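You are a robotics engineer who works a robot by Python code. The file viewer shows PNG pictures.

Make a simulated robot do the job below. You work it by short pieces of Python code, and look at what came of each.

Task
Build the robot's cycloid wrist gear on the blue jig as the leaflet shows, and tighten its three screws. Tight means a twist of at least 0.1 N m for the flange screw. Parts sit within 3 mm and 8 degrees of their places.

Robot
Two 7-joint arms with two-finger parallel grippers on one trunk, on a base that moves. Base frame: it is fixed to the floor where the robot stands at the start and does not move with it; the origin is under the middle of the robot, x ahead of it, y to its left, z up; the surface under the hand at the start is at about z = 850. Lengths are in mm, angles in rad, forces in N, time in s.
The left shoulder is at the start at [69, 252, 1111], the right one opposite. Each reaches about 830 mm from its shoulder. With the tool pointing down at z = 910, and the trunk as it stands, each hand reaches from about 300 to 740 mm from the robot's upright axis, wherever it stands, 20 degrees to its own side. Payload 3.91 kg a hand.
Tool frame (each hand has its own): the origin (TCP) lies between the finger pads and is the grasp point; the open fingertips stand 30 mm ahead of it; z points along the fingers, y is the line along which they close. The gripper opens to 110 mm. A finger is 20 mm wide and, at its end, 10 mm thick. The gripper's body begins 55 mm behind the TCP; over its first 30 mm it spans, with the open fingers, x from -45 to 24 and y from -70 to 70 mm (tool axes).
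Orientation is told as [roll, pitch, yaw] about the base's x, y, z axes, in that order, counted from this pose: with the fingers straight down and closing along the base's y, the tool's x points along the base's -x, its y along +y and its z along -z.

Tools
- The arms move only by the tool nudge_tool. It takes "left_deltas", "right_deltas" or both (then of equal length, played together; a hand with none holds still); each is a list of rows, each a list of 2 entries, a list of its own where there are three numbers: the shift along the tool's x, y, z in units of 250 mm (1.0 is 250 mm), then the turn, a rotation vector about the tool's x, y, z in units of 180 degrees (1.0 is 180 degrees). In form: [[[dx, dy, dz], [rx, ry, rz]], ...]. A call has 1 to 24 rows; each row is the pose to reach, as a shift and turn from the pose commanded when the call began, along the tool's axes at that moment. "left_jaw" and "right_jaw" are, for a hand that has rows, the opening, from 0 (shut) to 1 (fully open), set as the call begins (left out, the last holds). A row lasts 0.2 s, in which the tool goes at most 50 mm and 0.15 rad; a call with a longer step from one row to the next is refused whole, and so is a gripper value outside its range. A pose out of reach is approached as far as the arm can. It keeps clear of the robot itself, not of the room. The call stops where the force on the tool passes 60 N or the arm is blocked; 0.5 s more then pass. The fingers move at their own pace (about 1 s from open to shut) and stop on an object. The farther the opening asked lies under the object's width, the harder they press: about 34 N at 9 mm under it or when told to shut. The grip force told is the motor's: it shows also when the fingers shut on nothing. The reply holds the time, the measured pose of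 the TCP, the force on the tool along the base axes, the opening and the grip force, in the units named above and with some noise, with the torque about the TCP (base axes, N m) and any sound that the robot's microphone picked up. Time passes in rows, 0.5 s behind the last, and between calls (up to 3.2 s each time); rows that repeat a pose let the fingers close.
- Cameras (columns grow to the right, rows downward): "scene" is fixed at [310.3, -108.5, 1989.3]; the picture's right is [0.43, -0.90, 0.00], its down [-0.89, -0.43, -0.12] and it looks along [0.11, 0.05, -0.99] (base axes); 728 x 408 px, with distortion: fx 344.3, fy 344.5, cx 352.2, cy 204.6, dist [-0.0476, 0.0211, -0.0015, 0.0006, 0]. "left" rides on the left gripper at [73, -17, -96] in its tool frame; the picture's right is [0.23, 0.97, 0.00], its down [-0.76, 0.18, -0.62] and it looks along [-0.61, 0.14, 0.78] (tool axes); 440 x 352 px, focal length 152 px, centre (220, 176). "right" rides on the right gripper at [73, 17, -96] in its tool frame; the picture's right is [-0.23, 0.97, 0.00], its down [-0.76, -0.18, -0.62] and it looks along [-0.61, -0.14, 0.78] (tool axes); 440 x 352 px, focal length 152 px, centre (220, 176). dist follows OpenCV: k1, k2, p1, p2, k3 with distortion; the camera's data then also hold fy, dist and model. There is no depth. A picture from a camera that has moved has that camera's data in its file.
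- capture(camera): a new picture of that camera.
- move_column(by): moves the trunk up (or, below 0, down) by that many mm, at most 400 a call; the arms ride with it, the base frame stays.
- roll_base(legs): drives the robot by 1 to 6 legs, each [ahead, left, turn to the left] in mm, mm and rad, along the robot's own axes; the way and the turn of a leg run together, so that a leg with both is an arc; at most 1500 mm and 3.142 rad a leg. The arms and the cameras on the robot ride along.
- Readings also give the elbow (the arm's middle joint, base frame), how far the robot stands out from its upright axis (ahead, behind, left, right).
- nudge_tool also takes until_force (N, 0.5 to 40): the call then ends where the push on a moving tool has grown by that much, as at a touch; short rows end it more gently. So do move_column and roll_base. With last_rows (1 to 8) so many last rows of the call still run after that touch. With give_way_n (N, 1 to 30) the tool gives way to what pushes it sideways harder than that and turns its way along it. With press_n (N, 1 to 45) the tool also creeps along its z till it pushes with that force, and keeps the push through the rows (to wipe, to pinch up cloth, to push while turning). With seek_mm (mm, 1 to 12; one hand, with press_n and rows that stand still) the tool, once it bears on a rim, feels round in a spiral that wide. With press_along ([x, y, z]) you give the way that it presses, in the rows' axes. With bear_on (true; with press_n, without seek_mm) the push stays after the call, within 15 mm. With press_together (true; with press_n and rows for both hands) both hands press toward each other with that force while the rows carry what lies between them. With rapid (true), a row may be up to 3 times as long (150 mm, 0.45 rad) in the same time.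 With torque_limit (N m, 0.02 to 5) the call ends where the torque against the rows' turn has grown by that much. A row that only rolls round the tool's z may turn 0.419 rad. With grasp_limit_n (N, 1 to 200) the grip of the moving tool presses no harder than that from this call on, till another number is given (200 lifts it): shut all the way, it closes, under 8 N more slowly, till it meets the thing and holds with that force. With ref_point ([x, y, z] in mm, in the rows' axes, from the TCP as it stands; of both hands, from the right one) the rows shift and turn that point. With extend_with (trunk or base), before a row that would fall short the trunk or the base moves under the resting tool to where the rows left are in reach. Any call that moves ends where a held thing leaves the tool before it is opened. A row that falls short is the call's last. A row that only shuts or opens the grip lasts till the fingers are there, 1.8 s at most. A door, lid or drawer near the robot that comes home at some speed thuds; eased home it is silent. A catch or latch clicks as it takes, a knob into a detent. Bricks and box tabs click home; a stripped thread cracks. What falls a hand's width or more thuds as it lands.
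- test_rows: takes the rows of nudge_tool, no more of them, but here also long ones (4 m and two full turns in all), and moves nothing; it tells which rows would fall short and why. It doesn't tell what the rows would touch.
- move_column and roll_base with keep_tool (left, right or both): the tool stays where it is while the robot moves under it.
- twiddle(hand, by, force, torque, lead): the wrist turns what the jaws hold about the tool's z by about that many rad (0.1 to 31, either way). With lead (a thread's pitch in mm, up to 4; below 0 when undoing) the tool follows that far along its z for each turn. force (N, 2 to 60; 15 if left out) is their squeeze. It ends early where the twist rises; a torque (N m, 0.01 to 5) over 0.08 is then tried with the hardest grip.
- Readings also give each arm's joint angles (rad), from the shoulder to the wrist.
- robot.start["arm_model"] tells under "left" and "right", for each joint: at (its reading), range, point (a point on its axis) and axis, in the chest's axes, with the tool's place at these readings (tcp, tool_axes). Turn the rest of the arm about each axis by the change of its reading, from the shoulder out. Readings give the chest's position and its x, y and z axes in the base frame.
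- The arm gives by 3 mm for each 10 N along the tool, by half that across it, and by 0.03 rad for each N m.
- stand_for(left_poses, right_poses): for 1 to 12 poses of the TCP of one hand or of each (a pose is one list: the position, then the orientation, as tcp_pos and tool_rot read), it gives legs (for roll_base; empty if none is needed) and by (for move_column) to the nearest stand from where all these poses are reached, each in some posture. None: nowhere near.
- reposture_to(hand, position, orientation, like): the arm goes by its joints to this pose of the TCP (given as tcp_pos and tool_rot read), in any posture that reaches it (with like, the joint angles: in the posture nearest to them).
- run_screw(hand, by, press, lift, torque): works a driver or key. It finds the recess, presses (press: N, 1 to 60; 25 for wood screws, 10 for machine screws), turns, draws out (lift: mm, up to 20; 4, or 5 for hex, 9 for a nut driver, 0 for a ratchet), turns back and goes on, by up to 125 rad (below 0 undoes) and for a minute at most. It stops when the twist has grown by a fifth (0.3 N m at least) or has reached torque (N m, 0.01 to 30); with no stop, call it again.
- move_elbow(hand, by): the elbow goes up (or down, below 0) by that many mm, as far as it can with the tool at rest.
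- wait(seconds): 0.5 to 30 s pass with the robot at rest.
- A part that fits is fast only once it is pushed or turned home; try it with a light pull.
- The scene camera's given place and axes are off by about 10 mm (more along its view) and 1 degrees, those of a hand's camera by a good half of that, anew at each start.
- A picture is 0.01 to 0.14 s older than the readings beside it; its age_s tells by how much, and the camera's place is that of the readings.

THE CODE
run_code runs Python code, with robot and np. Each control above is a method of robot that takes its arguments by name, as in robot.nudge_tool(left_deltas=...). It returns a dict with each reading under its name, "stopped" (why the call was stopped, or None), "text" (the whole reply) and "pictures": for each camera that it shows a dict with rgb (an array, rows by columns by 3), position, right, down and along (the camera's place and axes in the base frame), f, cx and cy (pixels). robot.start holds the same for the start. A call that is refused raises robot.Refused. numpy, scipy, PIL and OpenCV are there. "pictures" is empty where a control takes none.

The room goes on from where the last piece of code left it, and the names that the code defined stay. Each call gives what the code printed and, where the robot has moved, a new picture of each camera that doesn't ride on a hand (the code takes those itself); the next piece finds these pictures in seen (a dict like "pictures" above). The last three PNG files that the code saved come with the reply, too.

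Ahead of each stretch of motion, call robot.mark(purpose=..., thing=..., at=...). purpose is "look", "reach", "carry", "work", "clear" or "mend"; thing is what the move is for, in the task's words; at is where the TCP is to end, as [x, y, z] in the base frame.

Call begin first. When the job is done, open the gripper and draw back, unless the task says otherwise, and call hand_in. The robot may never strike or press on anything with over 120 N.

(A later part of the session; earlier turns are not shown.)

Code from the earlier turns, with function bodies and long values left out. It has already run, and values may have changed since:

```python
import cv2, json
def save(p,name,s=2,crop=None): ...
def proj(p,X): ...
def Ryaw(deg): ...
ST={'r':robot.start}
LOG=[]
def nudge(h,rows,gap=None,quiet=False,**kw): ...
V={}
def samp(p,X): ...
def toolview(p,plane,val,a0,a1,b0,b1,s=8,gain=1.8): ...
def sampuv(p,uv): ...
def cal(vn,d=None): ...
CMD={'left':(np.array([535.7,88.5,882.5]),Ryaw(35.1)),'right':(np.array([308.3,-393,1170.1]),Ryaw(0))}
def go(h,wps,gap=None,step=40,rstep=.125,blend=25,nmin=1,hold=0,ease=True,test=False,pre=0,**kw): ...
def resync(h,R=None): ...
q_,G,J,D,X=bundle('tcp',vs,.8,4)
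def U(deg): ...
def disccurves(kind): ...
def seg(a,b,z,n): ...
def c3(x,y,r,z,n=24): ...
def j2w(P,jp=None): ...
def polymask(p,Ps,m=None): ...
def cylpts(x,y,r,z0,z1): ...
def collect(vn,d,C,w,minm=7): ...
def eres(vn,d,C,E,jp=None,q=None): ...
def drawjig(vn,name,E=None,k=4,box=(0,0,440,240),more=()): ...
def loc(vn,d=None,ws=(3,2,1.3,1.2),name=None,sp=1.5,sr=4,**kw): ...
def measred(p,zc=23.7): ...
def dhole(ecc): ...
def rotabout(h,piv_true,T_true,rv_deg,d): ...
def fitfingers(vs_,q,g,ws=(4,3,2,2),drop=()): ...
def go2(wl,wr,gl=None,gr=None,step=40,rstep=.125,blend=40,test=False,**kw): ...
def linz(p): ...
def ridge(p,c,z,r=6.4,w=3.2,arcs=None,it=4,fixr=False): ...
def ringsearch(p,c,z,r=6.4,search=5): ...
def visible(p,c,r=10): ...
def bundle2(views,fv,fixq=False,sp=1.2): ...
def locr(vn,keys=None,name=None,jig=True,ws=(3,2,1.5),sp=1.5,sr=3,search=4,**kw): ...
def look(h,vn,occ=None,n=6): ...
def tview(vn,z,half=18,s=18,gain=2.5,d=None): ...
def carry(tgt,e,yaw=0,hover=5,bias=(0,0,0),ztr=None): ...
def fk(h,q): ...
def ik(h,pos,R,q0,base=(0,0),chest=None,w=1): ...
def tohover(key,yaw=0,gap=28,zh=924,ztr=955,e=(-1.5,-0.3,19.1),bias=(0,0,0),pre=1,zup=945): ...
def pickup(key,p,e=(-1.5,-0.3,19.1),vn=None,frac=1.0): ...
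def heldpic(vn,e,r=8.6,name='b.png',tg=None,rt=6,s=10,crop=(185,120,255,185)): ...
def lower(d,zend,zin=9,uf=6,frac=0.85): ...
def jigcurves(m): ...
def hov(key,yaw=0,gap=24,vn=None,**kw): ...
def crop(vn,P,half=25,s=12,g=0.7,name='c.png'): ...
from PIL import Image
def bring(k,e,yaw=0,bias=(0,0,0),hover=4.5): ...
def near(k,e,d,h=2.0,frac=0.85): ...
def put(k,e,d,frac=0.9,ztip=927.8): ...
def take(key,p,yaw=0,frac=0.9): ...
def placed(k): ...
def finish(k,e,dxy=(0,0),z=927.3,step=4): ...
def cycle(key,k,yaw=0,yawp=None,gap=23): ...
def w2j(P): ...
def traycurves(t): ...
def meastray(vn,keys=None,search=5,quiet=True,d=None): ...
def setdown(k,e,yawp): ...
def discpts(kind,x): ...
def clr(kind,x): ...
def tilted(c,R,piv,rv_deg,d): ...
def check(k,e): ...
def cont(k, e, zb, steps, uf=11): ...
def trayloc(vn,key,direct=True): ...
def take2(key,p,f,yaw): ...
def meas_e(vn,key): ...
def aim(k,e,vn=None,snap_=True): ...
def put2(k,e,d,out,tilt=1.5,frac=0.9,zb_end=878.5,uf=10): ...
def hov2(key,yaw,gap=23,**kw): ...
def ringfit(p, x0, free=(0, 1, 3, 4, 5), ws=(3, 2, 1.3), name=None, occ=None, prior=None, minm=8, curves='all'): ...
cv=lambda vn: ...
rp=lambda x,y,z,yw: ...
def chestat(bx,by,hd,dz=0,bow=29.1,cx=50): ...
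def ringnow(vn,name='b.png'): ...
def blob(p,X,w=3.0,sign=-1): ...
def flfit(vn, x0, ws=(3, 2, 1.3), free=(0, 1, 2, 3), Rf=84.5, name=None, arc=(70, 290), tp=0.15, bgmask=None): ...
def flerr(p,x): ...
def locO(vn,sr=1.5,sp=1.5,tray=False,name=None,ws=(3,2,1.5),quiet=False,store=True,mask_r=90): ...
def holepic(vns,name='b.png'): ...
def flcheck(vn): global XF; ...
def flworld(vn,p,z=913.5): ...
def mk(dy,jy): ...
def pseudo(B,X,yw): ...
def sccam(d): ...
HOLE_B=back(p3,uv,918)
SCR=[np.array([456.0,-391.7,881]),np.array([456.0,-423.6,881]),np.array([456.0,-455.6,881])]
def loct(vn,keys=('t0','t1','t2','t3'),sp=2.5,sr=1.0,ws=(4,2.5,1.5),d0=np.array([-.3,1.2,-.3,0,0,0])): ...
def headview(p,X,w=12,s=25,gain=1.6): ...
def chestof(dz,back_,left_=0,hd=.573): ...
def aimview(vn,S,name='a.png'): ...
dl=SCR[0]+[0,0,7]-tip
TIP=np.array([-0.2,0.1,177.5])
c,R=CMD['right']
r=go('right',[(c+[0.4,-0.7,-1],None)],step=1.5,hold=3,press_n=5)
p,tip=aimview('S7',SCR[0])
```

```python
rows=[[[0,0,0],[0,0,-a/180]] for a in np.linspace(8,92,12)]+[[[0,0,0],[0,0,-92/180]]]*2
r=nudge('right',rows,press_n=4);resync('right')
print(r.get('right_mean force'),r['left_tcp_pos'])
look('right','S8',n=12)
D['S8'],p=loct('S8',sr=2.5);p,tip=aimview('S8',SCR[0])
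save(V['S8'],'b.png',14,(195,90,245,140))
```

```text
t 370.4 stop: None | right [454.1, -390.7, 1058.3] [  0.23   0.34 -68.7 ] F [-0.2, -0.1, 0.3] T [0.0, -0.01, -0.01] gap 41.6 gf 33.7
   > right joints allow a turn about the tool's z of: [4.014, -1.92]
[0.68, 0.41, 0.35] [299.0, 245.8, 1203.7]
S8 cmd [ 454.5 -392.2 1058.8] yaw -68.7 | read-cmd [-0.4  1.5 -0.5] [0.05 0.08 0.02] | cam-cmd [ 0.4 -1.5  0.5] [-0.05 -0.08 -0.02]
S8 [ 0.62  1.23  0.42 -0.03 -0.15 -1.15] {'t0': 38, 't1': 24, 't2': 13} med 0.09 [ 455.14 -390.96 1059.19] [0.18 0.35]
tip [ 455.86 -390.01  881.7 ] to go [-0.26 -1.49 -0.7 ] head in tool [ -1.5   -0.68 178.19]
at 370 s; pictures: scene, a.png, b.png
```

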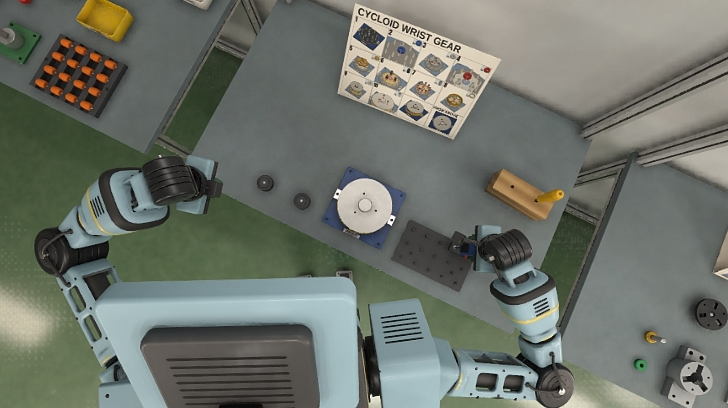

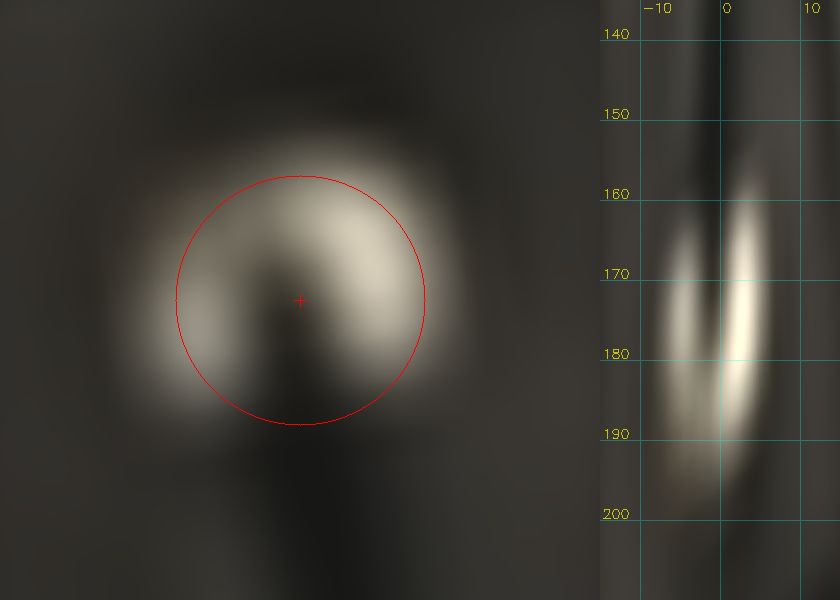

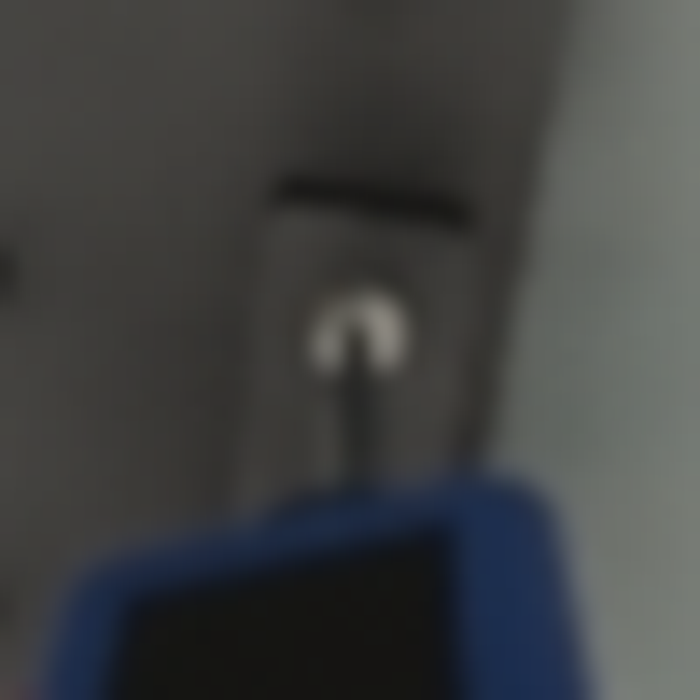

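```python
c,R=CMD['right']
robot.mark(purpose='carry',thing='first flange screw',at=[455,-392,1068])
r=go('right',[(c+[0,0,9],None)],step=3)
look('right','S9',n=12)
D['S9'],p=loct('S9',sr=2.5);p,tip=aimview('S9',SCR[0])
a=Image.fromarray(V['S8']['rgb']).crop((200,95,240,135)).resize((560,560),Image.LANCZOS);b=Image.fromarray(V['S9']['rgb']).crop((200,95,240,135)).resize((560,560),Image.LANCZOS)
Image.fromarray(np.clip(np.hstack([np.array(a),np.array(b)])*1.6,0,255).astype(np.uint8)).save('b.png')
```

```text
t 371.7 stop: None | right [452.4, -390.9, 1066.6] [  0.23   0.34 -68.98] F [0.2, 0.3, -2.6] T [-0.01, 0.0, 0.01] gap 41.6 gf 33.9
   > right joints allow a turn about the tool's z of: [4.014, -1.92]
S9 cmd [ 454.5 -392.2 1067.8] yaw -68.7 | read-cmd [-2.1  1.3 -1.2] [ 0.05  0.08 -0.27] | cam-cmd [-1.4 -0.7 -2.6] [-0.06  0.03 -0.1 ]
S9 [ 1.59  1.22  0.78  0.04 -0.35 -1.1 ] {'t0': 39, 't1': 24, 't2': 12} med 0.10 [ 454.37 -390.69 1066.65] [0.14 0.35]
tip [ 454.96 -389.75  889.16] to go [ 0.64 -1.75 -8.16] head in tool [ -2.1    0.03 185.65]
at 372 s; pictures: scene, a.png, b.png
```

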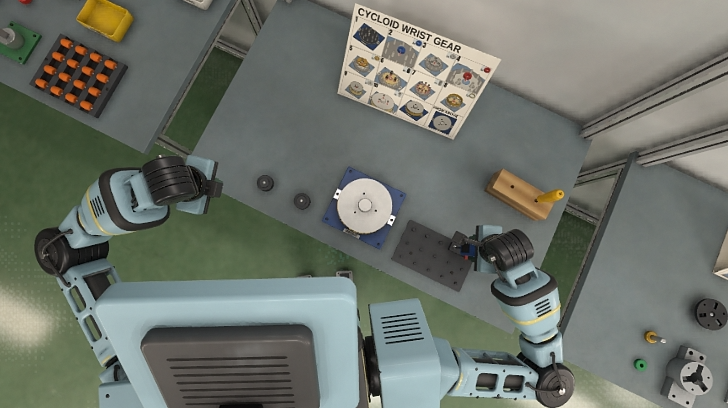

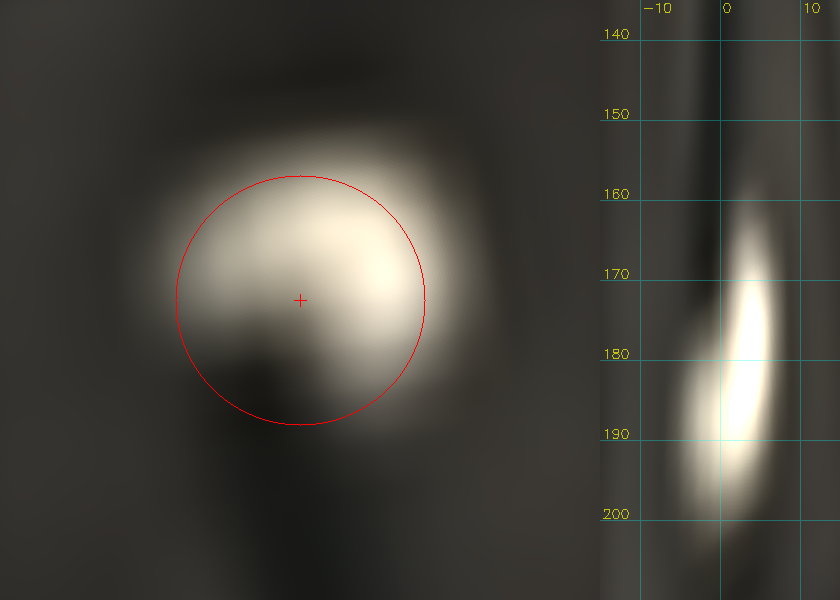

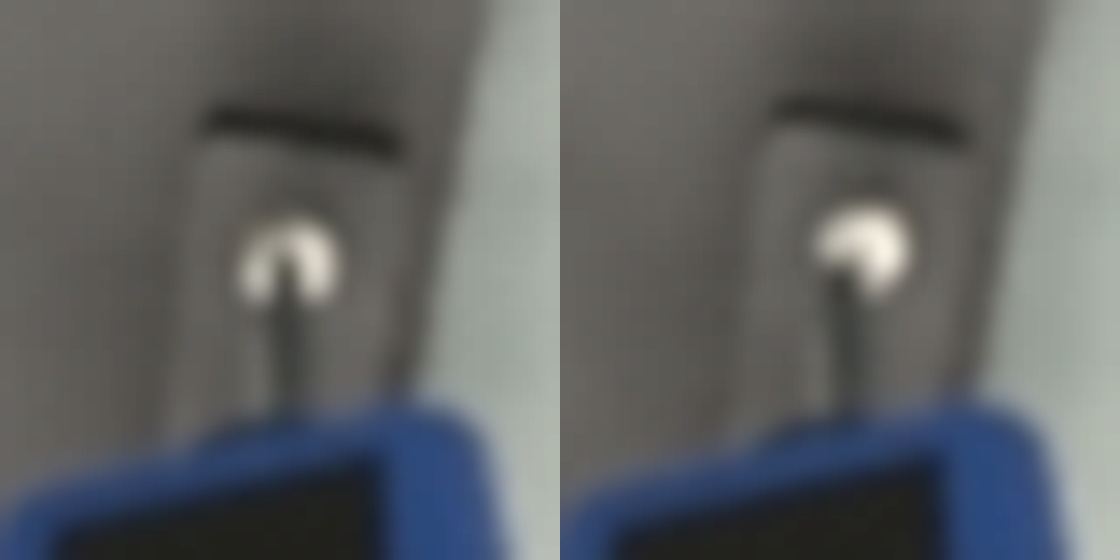

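```python
c,R=CMD['right']
robot.mark(purpose='mend',thing='first flange screw',at=[455,-392,1064])
r=go('right',[(c+[0.5,-1.2,-2.5],None)],step=3)
look('right','S10',n=16)
D['S10'],p=loct('S10',sr=2.5);p,tip=aimview('S10',SCR[0])
save(V['S10'],'b.png',14,(195,90,245,140))
```

```text
t 372.5 stop: None | right [454.5, -392.0, 1063.7] [  0.23   0.34 -68.98] F [0.6, 0.3, -3.0] T [-0.02, 0.02, -0.01] gap 41.6 gf 33.8
   > right joints allow a turn about the tool's z of: [4.014, -1.92]
S10 cmd [ 455.  -393.4 1065.3] yaw -68.7 | read-cmd [-0.5  1.4 -1.6] [ 0.05  0.08 -0.27] | cam-cmd [ 0.2 -1.9 -1.8] [-0.06  0.02 -0.12]
S10 [ 0.8   1.41  0.94  0.08 -0.15 -0.85] {'t0': 38, 't1': 24, 't2': 13} med 0.09 [ 455.68 -392.25 1064.51] [0.13 0.35]
tip [ 456.25 -391.31  887.02] to go [-0.65 -0.19 -6.02] head in tool [ -0.18  -0.6  183.52]
at 373 s; pictures: scene, a.png, b.png
```

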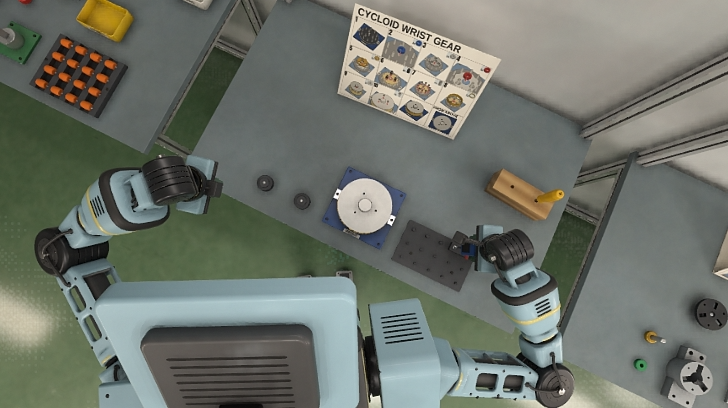

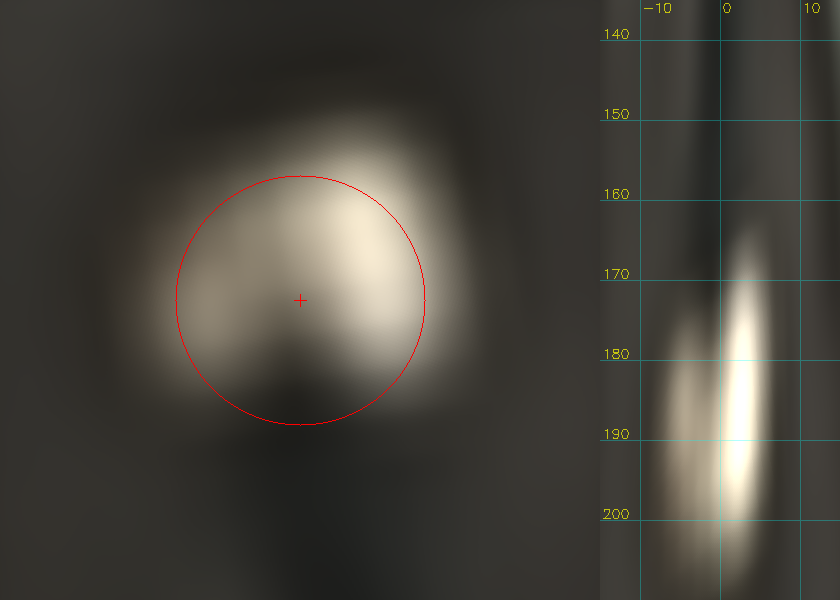

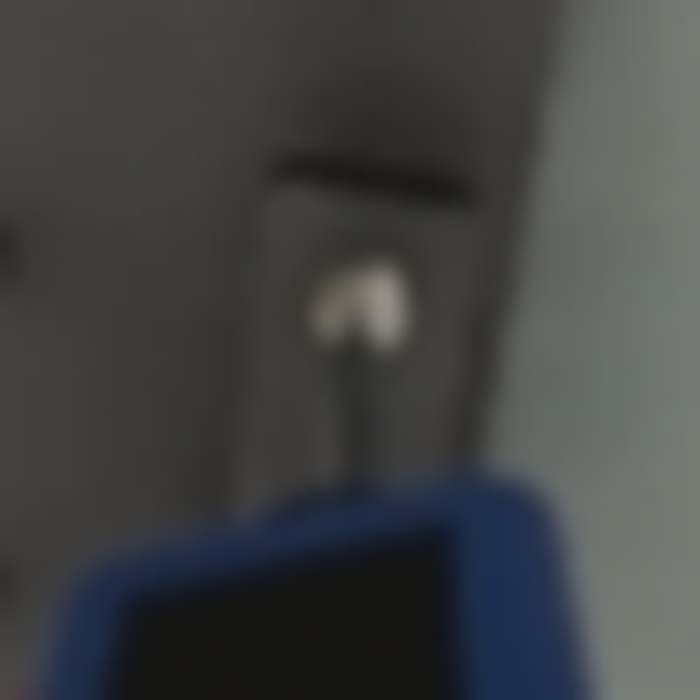

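```python
robot.mark(purpose='work',thing='first flange screw',at=[455,-392,1076])
r=robot.run_screw(hand='right',by=6,press=6,lift=20,torque=0.15);ST['r']=r;LOG.append(r)
print(r['text']);resync('right');resync('left')
look('right','S11',n=12)
D['S11'],p=loct('S11',sr=2.5);p,tip=aimview('S11',SCR[0])
save(V['S11'],'b.png',14,(195,90,245,140))
```

```text
time_s: 458.8
left_tcp_pos: [283.5, 236.3, 1260.0]
left_tool_rot: [0.2, 0.065, -1.335]
left_force: [0.7, -0.4, -0.4]
left_wrist_torque: [0.02, -0.03, 0.0]
left_finger_gap: 14.5
left_gripper_force: 0.0
left_joint angles: [1.766, 0.515, -1.091, 1.927, 1.62, -1.995, -0.52]
left_elbow: [61.9, 412.6, 1300.5]
right_tcp_pos: [447.4, -391.5, 1058.4]
right_tool_rot: [0.073, 0.002, -1.205]
right_force: [0.4, -0.4, -3.1]
right_wrist_torque: [0.03, -0.02, 0.02]
right_finger_gap: 41.6
right_gripper_force: 33.5
right_joint angles: [-0.799, 0.997, 1.11, 2.379, -1.765, 1.831, -1.082]
right_elbow: [223.0, -601.8, 1153.7]
trunk travel left (down, up): [-517.0, -2.0]
robot x, y, heading: [20.0, -78.2, 0.573]
stands out: [437.0, 280.0, 466.0, 615.0]
chest position: [7.4, -89.6, 1264.6]
chest axes: [[0.8347, 0.5402, -0.107], [-0.5433, 0.8396, 0.0002], [0.09, 0.0579, 0.9943]]
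turned: 0.0
stopped: the bit has found no recess
S11 cmd [ 448.5 -392.8 1058.9] yaw -69.0 | read-cmd [-1.1  1.3 -0.5] [ 0.05  0.03 -0.07] | cam-cmd [ 1.1 -1.3  0.5] [-0.05 -0.03  0.07]
S11 [ 0.56  1.41  0.07 -0.01 -0.15 -0.06] {'t0': 39, 't1': 25, 't2': 14} med 0.07 [ 449.08 -391.44 1058.93] [3.9  1.55]
tip [ 461.33 -386.77  881.91] to go [-5.73 -4.73 -0.91] head in tool [ -2.56  -6.99 177.89]
at 459 s; pictures: scene, a.png, b.png
```

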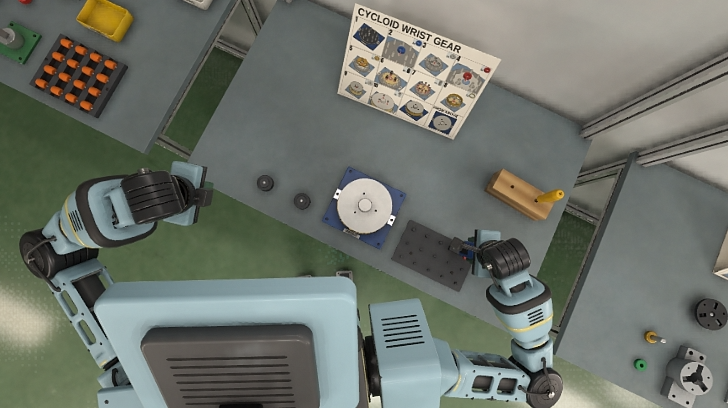

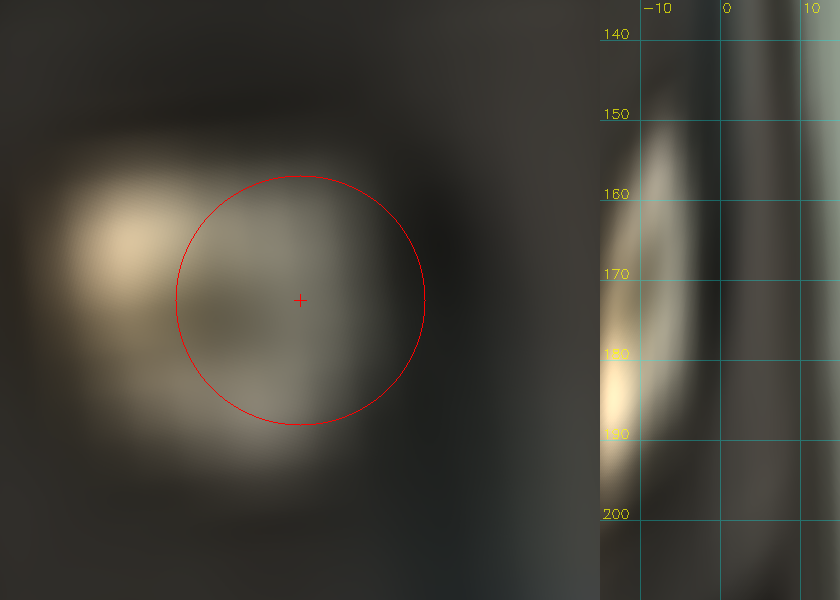

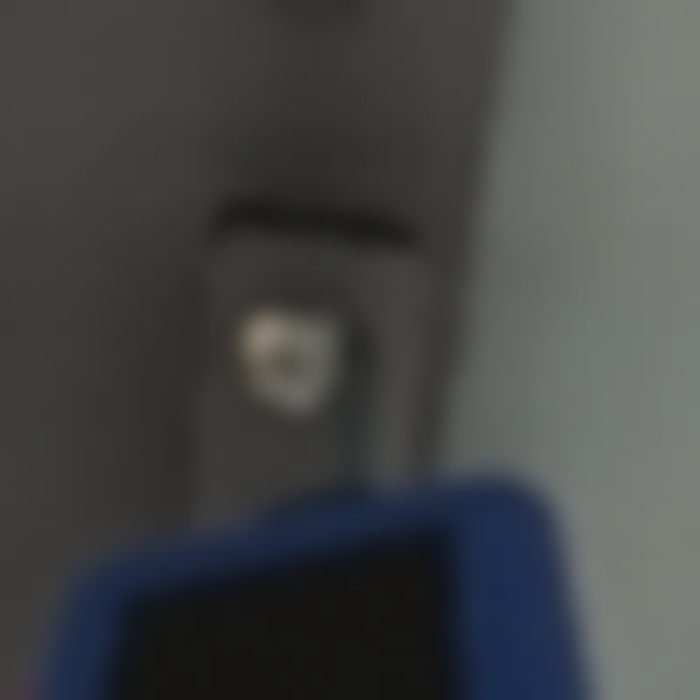

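```python
def zoom(vn,X,w=9,s=22,gain=1.0,d=None):
    p=cal(vn,D[vn] if d is None else d);uv=proj(p,X);a=np.arange(-w,w,1/s);G=np.stack(np.meshgrid(a,a),-1)
    im=sampuv(p,uv+G)*gain;im=np.clip(im,0,255).astype(np.uint8).copy();cv2.putText(im,vn,(2,14),0,.5,(255,255,0),1);return im
row1=[zoom(n,SCR[i]+[0,0,-4],w=11,s=14,gain=.9) for n,i in(('Gr4',0),('Gr4',1),('R16',1),('R15',1))]
row2=[zoom(n,SCR[i]+[0,0,-4],w=11,s=14,gain=.9) for n,i in(('Hr4',0),('Hr2',1),('Gr2',1),('R11',1))]
Image.fromarray(np.vstack([np.hstack(row1),np.hstack(row2)])).save('a.png')
save(V['B0'],'b.png',2.5)
print([n for n in V if n.startswith('L')][-12:],[(n,V[n]['tcp'].round()) for n in('B0','B1','B2','B3')])
```

```text
['L33', 'L34', 'L35', 'L36', 'L37', 'L38', 'L39', 'L40', 'L41', 'L42', 'L43', 'L44'] [('B0', array([ 518.,  -20., 1129.])), ('B1', array([ 702., -481., 1160.])), ('B2', array([ 697., -470., 1121.])), ('B3', array([ 698., -468., 1031.]))]
at 459 s; pictures: a.png, b.png
```

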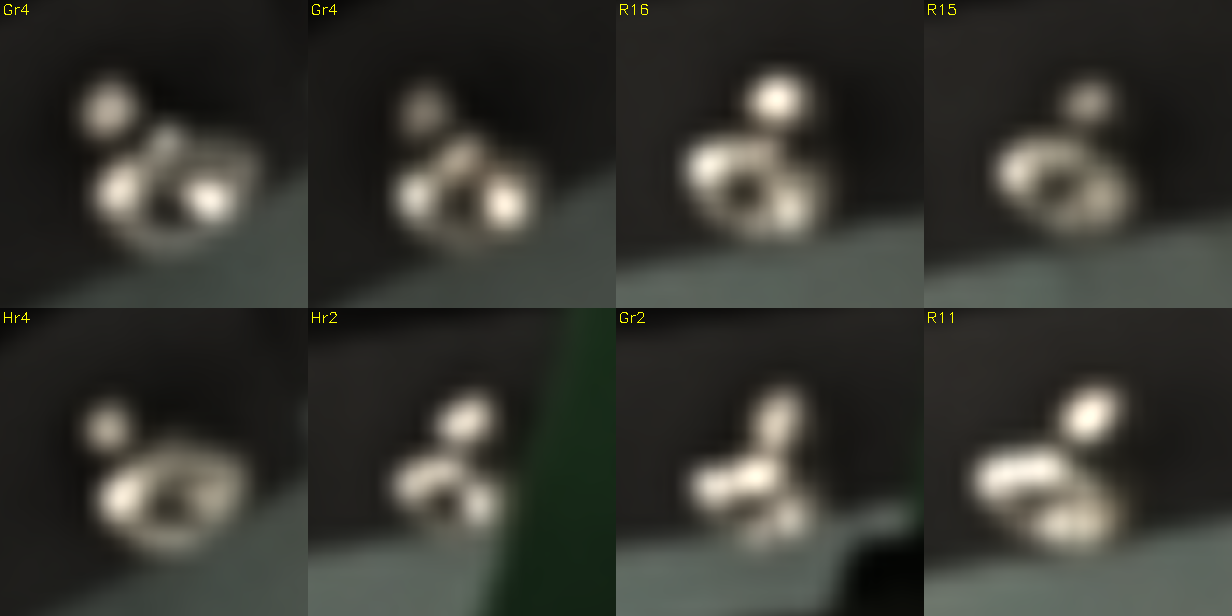

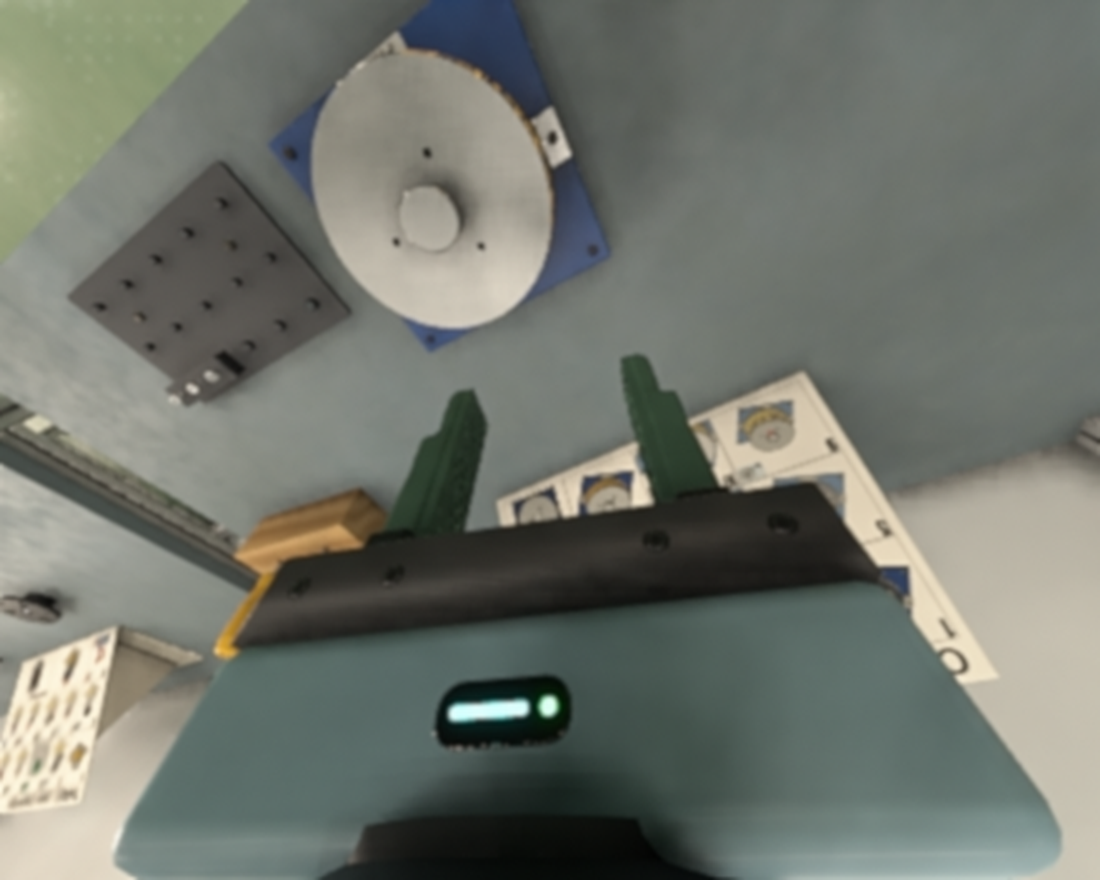

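```python
def orth(p,z,x0,x1,y0,y1,s):
    xs=np.arange(x0,x1,1/s)+.5/s;ys=np.arange(y1,y0,-1/s)-.5/s;A,B=np.meshgrid(xs,ys)
    return samp(p,np.stack([A,B,A*0+z],-1)).astype(np.float32)
p4=cal('B4',D['B4']);p5=cal('B5',D['B5']);p3_=cal('B3',D['B3'])
I4=orth(p4,918,655,755,-480,-395,5);I5=orth(p5,918,655,755,-480,-395,5);I3=orth(p3_,918,655,755,-480,-395,5)
Image.fromarray(np.clip(np.hstack([I4,I5]),0,255).astype(np.uint8)).save('a.png')
def edges(p):
    o=[]
    # sides (colour edge wood/table), at two y's ; end edge (brightness) at three x's
    for y in(-425,-440):
        for x0 in(667.5,739):
            xs=np.arange(x0-8,x0+8,.1);I=np.mean([samp(p,np.stack([xs,xs*0+y+dy,xs*0+918],-1)[None])[0] for dy in(-2,0,2)],0);g=abs(np.gradient(I[:,0]-I[:,2]));w=np.clip(g-g.max()*.4,0,None);o.append((xs*w).sum()/w.sum())
    for x in(678,690,705,720,732):
        y0=-411.3-(x-669.6)*.085;ys=np.arange(y0-5,y0+4,.1);I=np.mean([samp(p,np.stack([ys*0+x+dx,ys-dx*.085,ys*0+918],-1)[None])[0] for dx in(-3,0,3)],0);g=np.clip(-np.gradient(I[:,0]),0,None);w=np.clip(g-g.max()*.5,0,None);o.append((ys*w).sum()/w.sum())
    return np.array(o)
e4,e5,e3=edges(p4),edges(p5),edges(p3_);print(e4.round(2),e5.round(2),(e4-e5).round(2),(e3-e5).round(2),sep='\n')
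dd=np.array([(e4-e5)[:4].mean(),(e4-e5)[4:].mean(),0]);H4=HOLE_B+dd
for z in(918,855.3):
    X=np.array([H4[0],H4[1],z]);print(z,((X-p4['tcp'])@p4['R']).round(2),proj(p4,X).round(2))
```

```text
[ 666.63  736.9   665.07  735.44 -411.39 -412.56 -414.15 -415.28 -416.62]
[ 666.25  736.4   664.65  734.91 -411.43 -412.38 -414.02 -415.31 -416.27]
[ 0.38  0.5   0.41  0.53  0.05 -0.18 -0.13  0.03 -0.35]
[ 1.45  1.31  1.72  1.35  0.03 -0.06 -0.11  0.11 -0.26]
918 [ -0.43  -0.04 114.73] [220.76 127.06]
855.3 [ -0.5   -0.4  177.43] [220.83 113.86]
at 459 s; pictures: a.png
```

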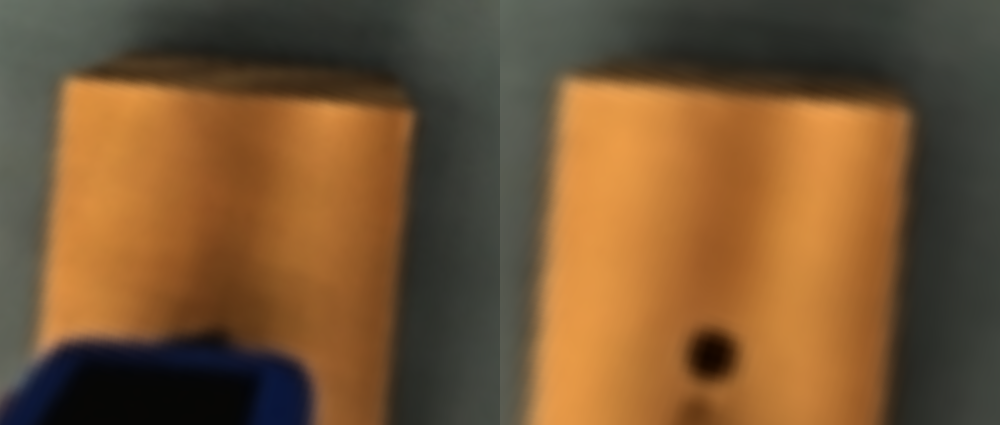

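```python
TIP=np.array([-0.5,-0.2,177.5])
resync('right');c,R=CMD['right'];YS=-69
Dm=np.array([0.8,1.4,0.6])
def tcpfor(T,yaw,Dm=Dm): return np.array(T,float)-Ryaw(yaw)@TIP-Dm
tgt=tcpfor(SCR[1]+[0,0,7],YS)
robot.mark(purpose='mend',thing='second flange screw',at=tgt.round().tolist())
r=go('right',[(c+[0,0,14],R),(tgt+[0,0,7],YS),(tgt,YS)],step=8,rstep=.03,blend=5)
look('right','T0',n=16)
D['T0'],p=loct('T0',sr=2.5);p,tip=aimview('T0',SCR[1])
save(V['T0'],'b.png',14,(195,85,245,135))
```

```text
t 460.7 stop: None | right [452.0, -421.5, 1063.4] [  0.23   0.11 -69.1 ] F [0.5, -0.2, -3.2] T [0.0, -0.02, 0.0] gap 41.6 gf 33.2
   > right joints allow a turn about the tool's z of: [4.189, -1.745]
T0 cmd [ 454.7 -424.3 1064.9] yaw -69.0 | read-cmd [-2.7  2.8 -1.5] [ 0.19 -0.17 -0.1 ] | cam-cmd [-1.1 -0.7 -1.8] [ 0.07 -0.34 -0.05]
T0 [ 1.32  0.47  0.93 -0.09 -0.25 -0.45] {'t0': 32, 't1': 17, 't2': 15} med 0.11 [ 454.11 -422.75 1064.16] [0.27 0.12]
tip [ 454.94 -422.91  886.66] to go [ 0.56 -0.49 -5.66] head in tool [ -1.16   0.12 183.17]
at 461 s; pictures: scene, a.png, b.png
```

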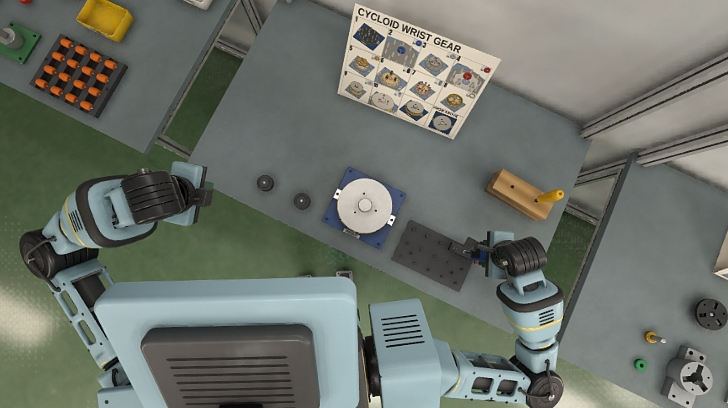

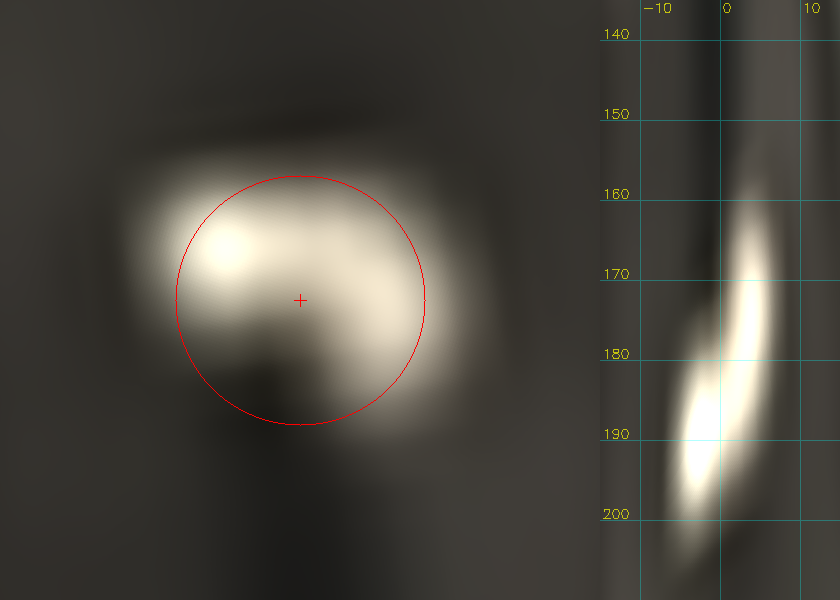

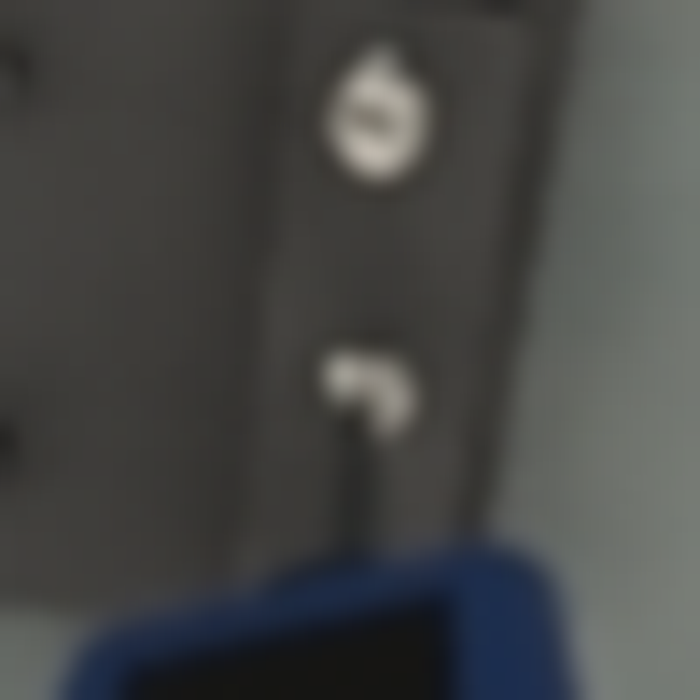

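```python
TIP=np.array([-0.5,-0.55,177.5]);SCR[1]=np.array([455.6,-423.7,881])
tip=p['tcp']+p['R']@TIP;dl=SCR[1]+[0,0,1.5]-tip;dl[:2]*=.85;print(dl)
c,R=CMD['right']
robot.mark(purpose='reach',thing='second flange screw',at=(p['tcp']+dl).round().tolist())
r=go('right',[(c+dl,None)],step=2)
look('right','T1',n=16)
D['T1'],p=loct('T1',sr=2.5);p,tip=aimview('T1',SCR[1])
Image.fromarray(np.hstack([headview(cal(vn,D[vn]),SCR[0],gain=1.1,s=20) for vn in('T0','T1')])).save('b.png')
```

```text
[ 0.83694483 -0.56534642 -4.16295421]
t 461.8 stop: None | right [451.5, -421.2, 1059.3] [  0.23   0.11 -68.98] F [0.4, -0.2, -3.6] T [0.0, 0.02, 0.0] gap 41.6 gf 33.3
   > right joints allow a turn about the tool's z of: [4.189, -1.745]
T1 cmd [ 455.5 -424.8 1060.7] yaw -69.0 | read-cmd [-4.   3.6 -1.4] [ 0.19 -0.17  0.02] | cam-cmd [-2.  -1.2 -2.2] [ 0.08 -0.28 -0.  ]
T1 [ 1.69  0.48  1.27 -0.04 -0.28 -1.38] {'t0': 32, 't1': 17, 't2': 15} med 0.09 [ 454.22 -423.12 1060.19] [0.24 0.13]
tip [ 454.64 -423.37  882.69] to go [ 0.96 -0.33 -1.69] head in tool [ -1.15   0.22 179.19]
at 462 s; pictures: scene, a.png, b.png
```

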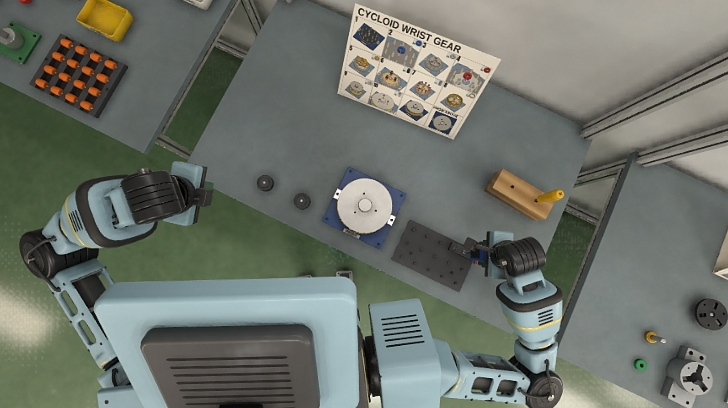

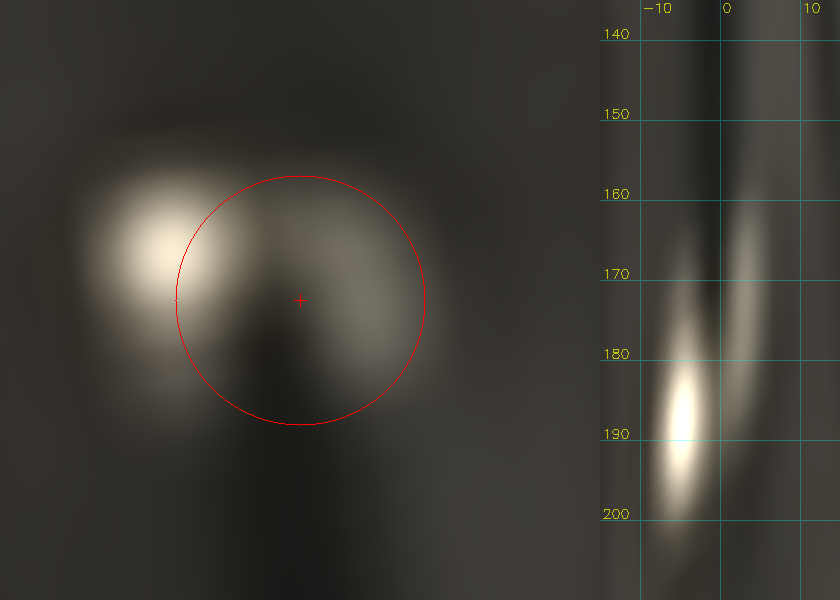

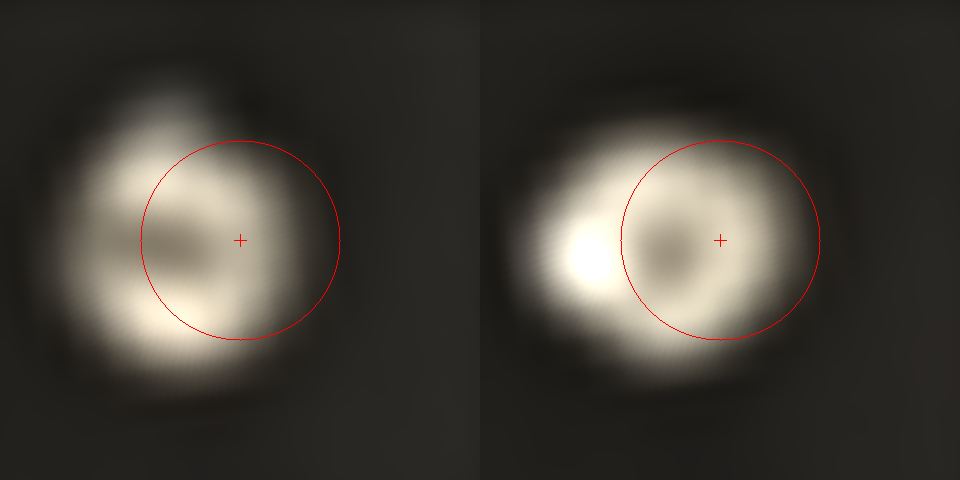

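```python
c,R=CMD['right']
robot.mark(purpose='work',thing='second flange screw',at=[455,-424,1056])
r=go('right',[(c+[0.6,-0.2,-0.5],None)],step=1.5,hold=4,press_n=6)
print(r.get('right_mean force'))
look('right','T2',n=16)
D['T2'],p=loct('T2',sr=2.5);p,tip=aimview('T2',SCR[1])
```

```text
t 463.2 stop: None | right [453.7, -422.3, 1058.3] [  0.34   0.11 -68.98] F [0.2, -0.5, 3.0] T [0.01, -0.02, 0.0] gap 41.6 gf 33.6
   > right joints allow a turn about the tool's z of: [4.189, -1.745]
   resync [ 453.7 -423.9 1058.4]
[-0.12, -0.05, 3.9]
T2 cmd [ 453.7 -423.9 1058.4] yaw -69.0 | read-cmd [-0.   1.6 -0.1] [ 0.08  0.06 -0.03] | cam-cmd [ 0.  -1.6  0.1] [-0.06 -0.05  0.03]
T2 [ 1.14  0.56  0.69 -0.15 -0.22 -0.74] {'t0': 32, 't1': 17, 't2': 15} med 0.11 [ 454.86 -423.33 1059.12] [0.35 0.15]
tip [ 455.6  -423.53  881.62] to go [-0.   -0.17 -0.62] head in tool [ -0.66  -0.62 178.12]
at 466 s; pictures: scene, a.png
```

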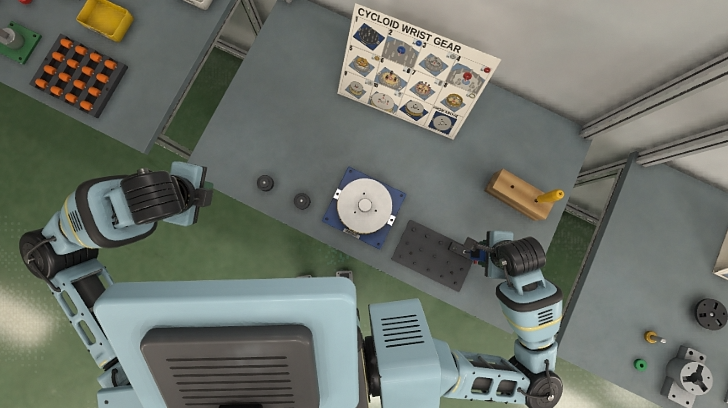

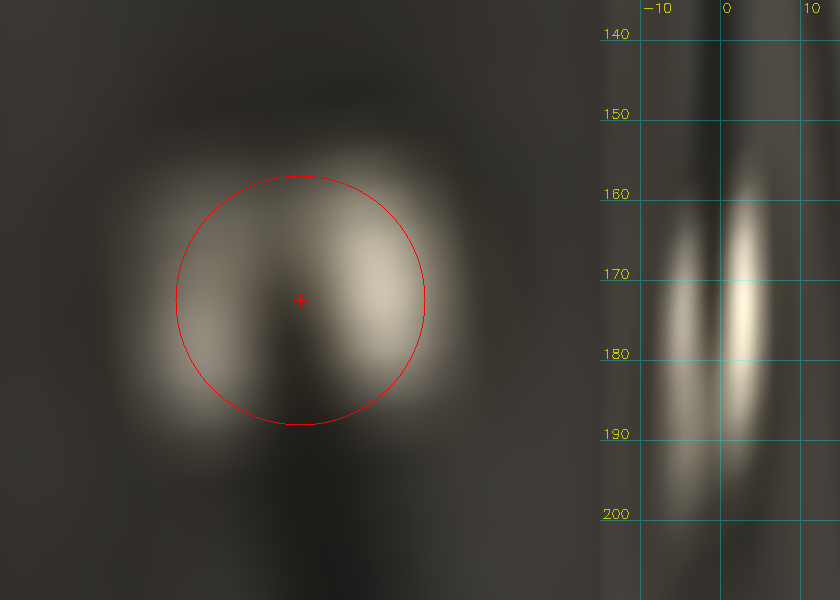

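```python
r=nudge('right',[[[0,0,0],[0,0,0]]]*6,press_n=12);resync('right')
print(r.get('right_mean force'))
look('right','T3',n=16)
D['T3'],p=loct('T3',sr=2.5);p,tip=aimview('T3',SCR[1])
```

```text
t 470.4 stop: None | right [453.9, -422.0, 1058.3] [  0.34   0.   -68.98] F [0.2, -0.1, 8.6] T [-0.01, 0.04, 0.05] gap 41.6 gf 33.7
   > right joints allow a turn about the tool's z of: [4.189, -1.745]
[0.14, -0.16, 7.78]
T3 cmd [ 454.  -423.6 1058.4] yaw -68.9 | read-cmd [-0.1  1.6 -0.1] [ 0.04  0.06 -0.05] | cam-cmd [-0.1 -1.6  0.2] [-0.06 -0.04  0.06]
T3 [ 1.19  0.69  0.88 -0.07 -0.21 -0.48] {'t0': 32, 't1': 17, 't2': 15} med 0.09 [ 455.1  -422.9  1059.34] [0.39 0.07]
tip [ 455.96 -423.35  881.84] to go [-0.36 -0.35 -0.84] head in tool [ -0.69  -1.02 178.33]
at 473 s; pictures: scene, a.png
```

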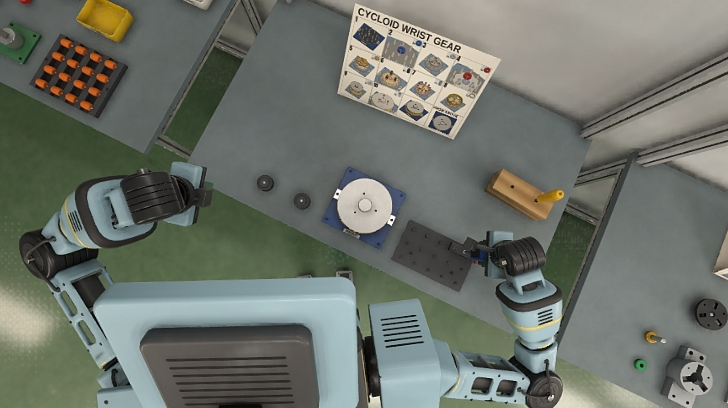

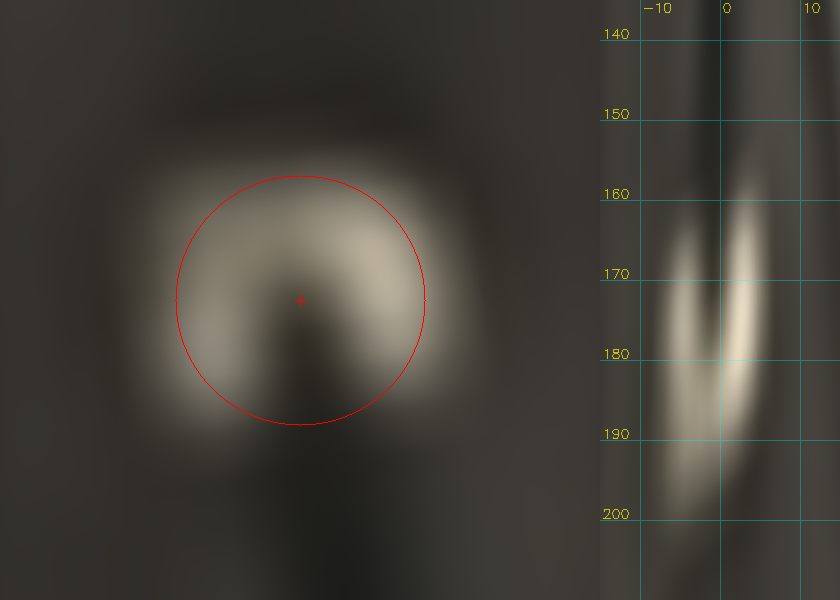

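```python
c,R=CMD['right']
robot.mark(purpose='carry',thing='second flange screw',at=[455,-424,1068])
r=go('right',[(c+[0,0,12],None)],step=1.5,ease=False)
look('right','T4',n=16)
D['T4'],p=loct('T4',sr=2.5);p,tip=aimview('T4',SCR[1])
def pair(vs,name='b.png',box=(200,85,240,125),g=1.6):
    Image.fromarray(np.clip(np.hstack([np.array(Image.fromarray(V[v]['rgb']).crop(box).resize((480,480),Image.LANCZOS)) for v in vs])*g,0,255).astype(np.uint8)).save(name)
pair(['T3','T4'])
```

```text
t 474.8 stop: None | right [454.2, -423.4, 1066.9] [  0.34   0.11 -68.98] F [0.0, 0.4, -2.8] T [0.01, 0.02, 0.01] gap 41.6 gf 33.7
   > right joints allow a turn about the tool's z of: [4.189, -1.745]
T4 cmd [ 454.  -423.6 1070.4] yaw -68.9 | read-cmd [ 0.2  0.2 -3.5] [ 0.15  0.1  -0.05] | cam-cmd [-0.2 -2.2 -4. ] [0.05 0.18 0.02]
T4 [ 1.33  1.08  0.33 -0.06 -0.3  -1.18] {'t0': 32, 't1': 17, 't2': 15} med 0.11 [ 455.31 -423.53 1066.96] [0.26 0.18]
tip [ 455.78 -423.65  889.46] to go [-0.18 -0.05 -8.46] head in tool [ -0.49  -0.78 185.96]
at 475 s; pictures: scene, a.png, b.png
```

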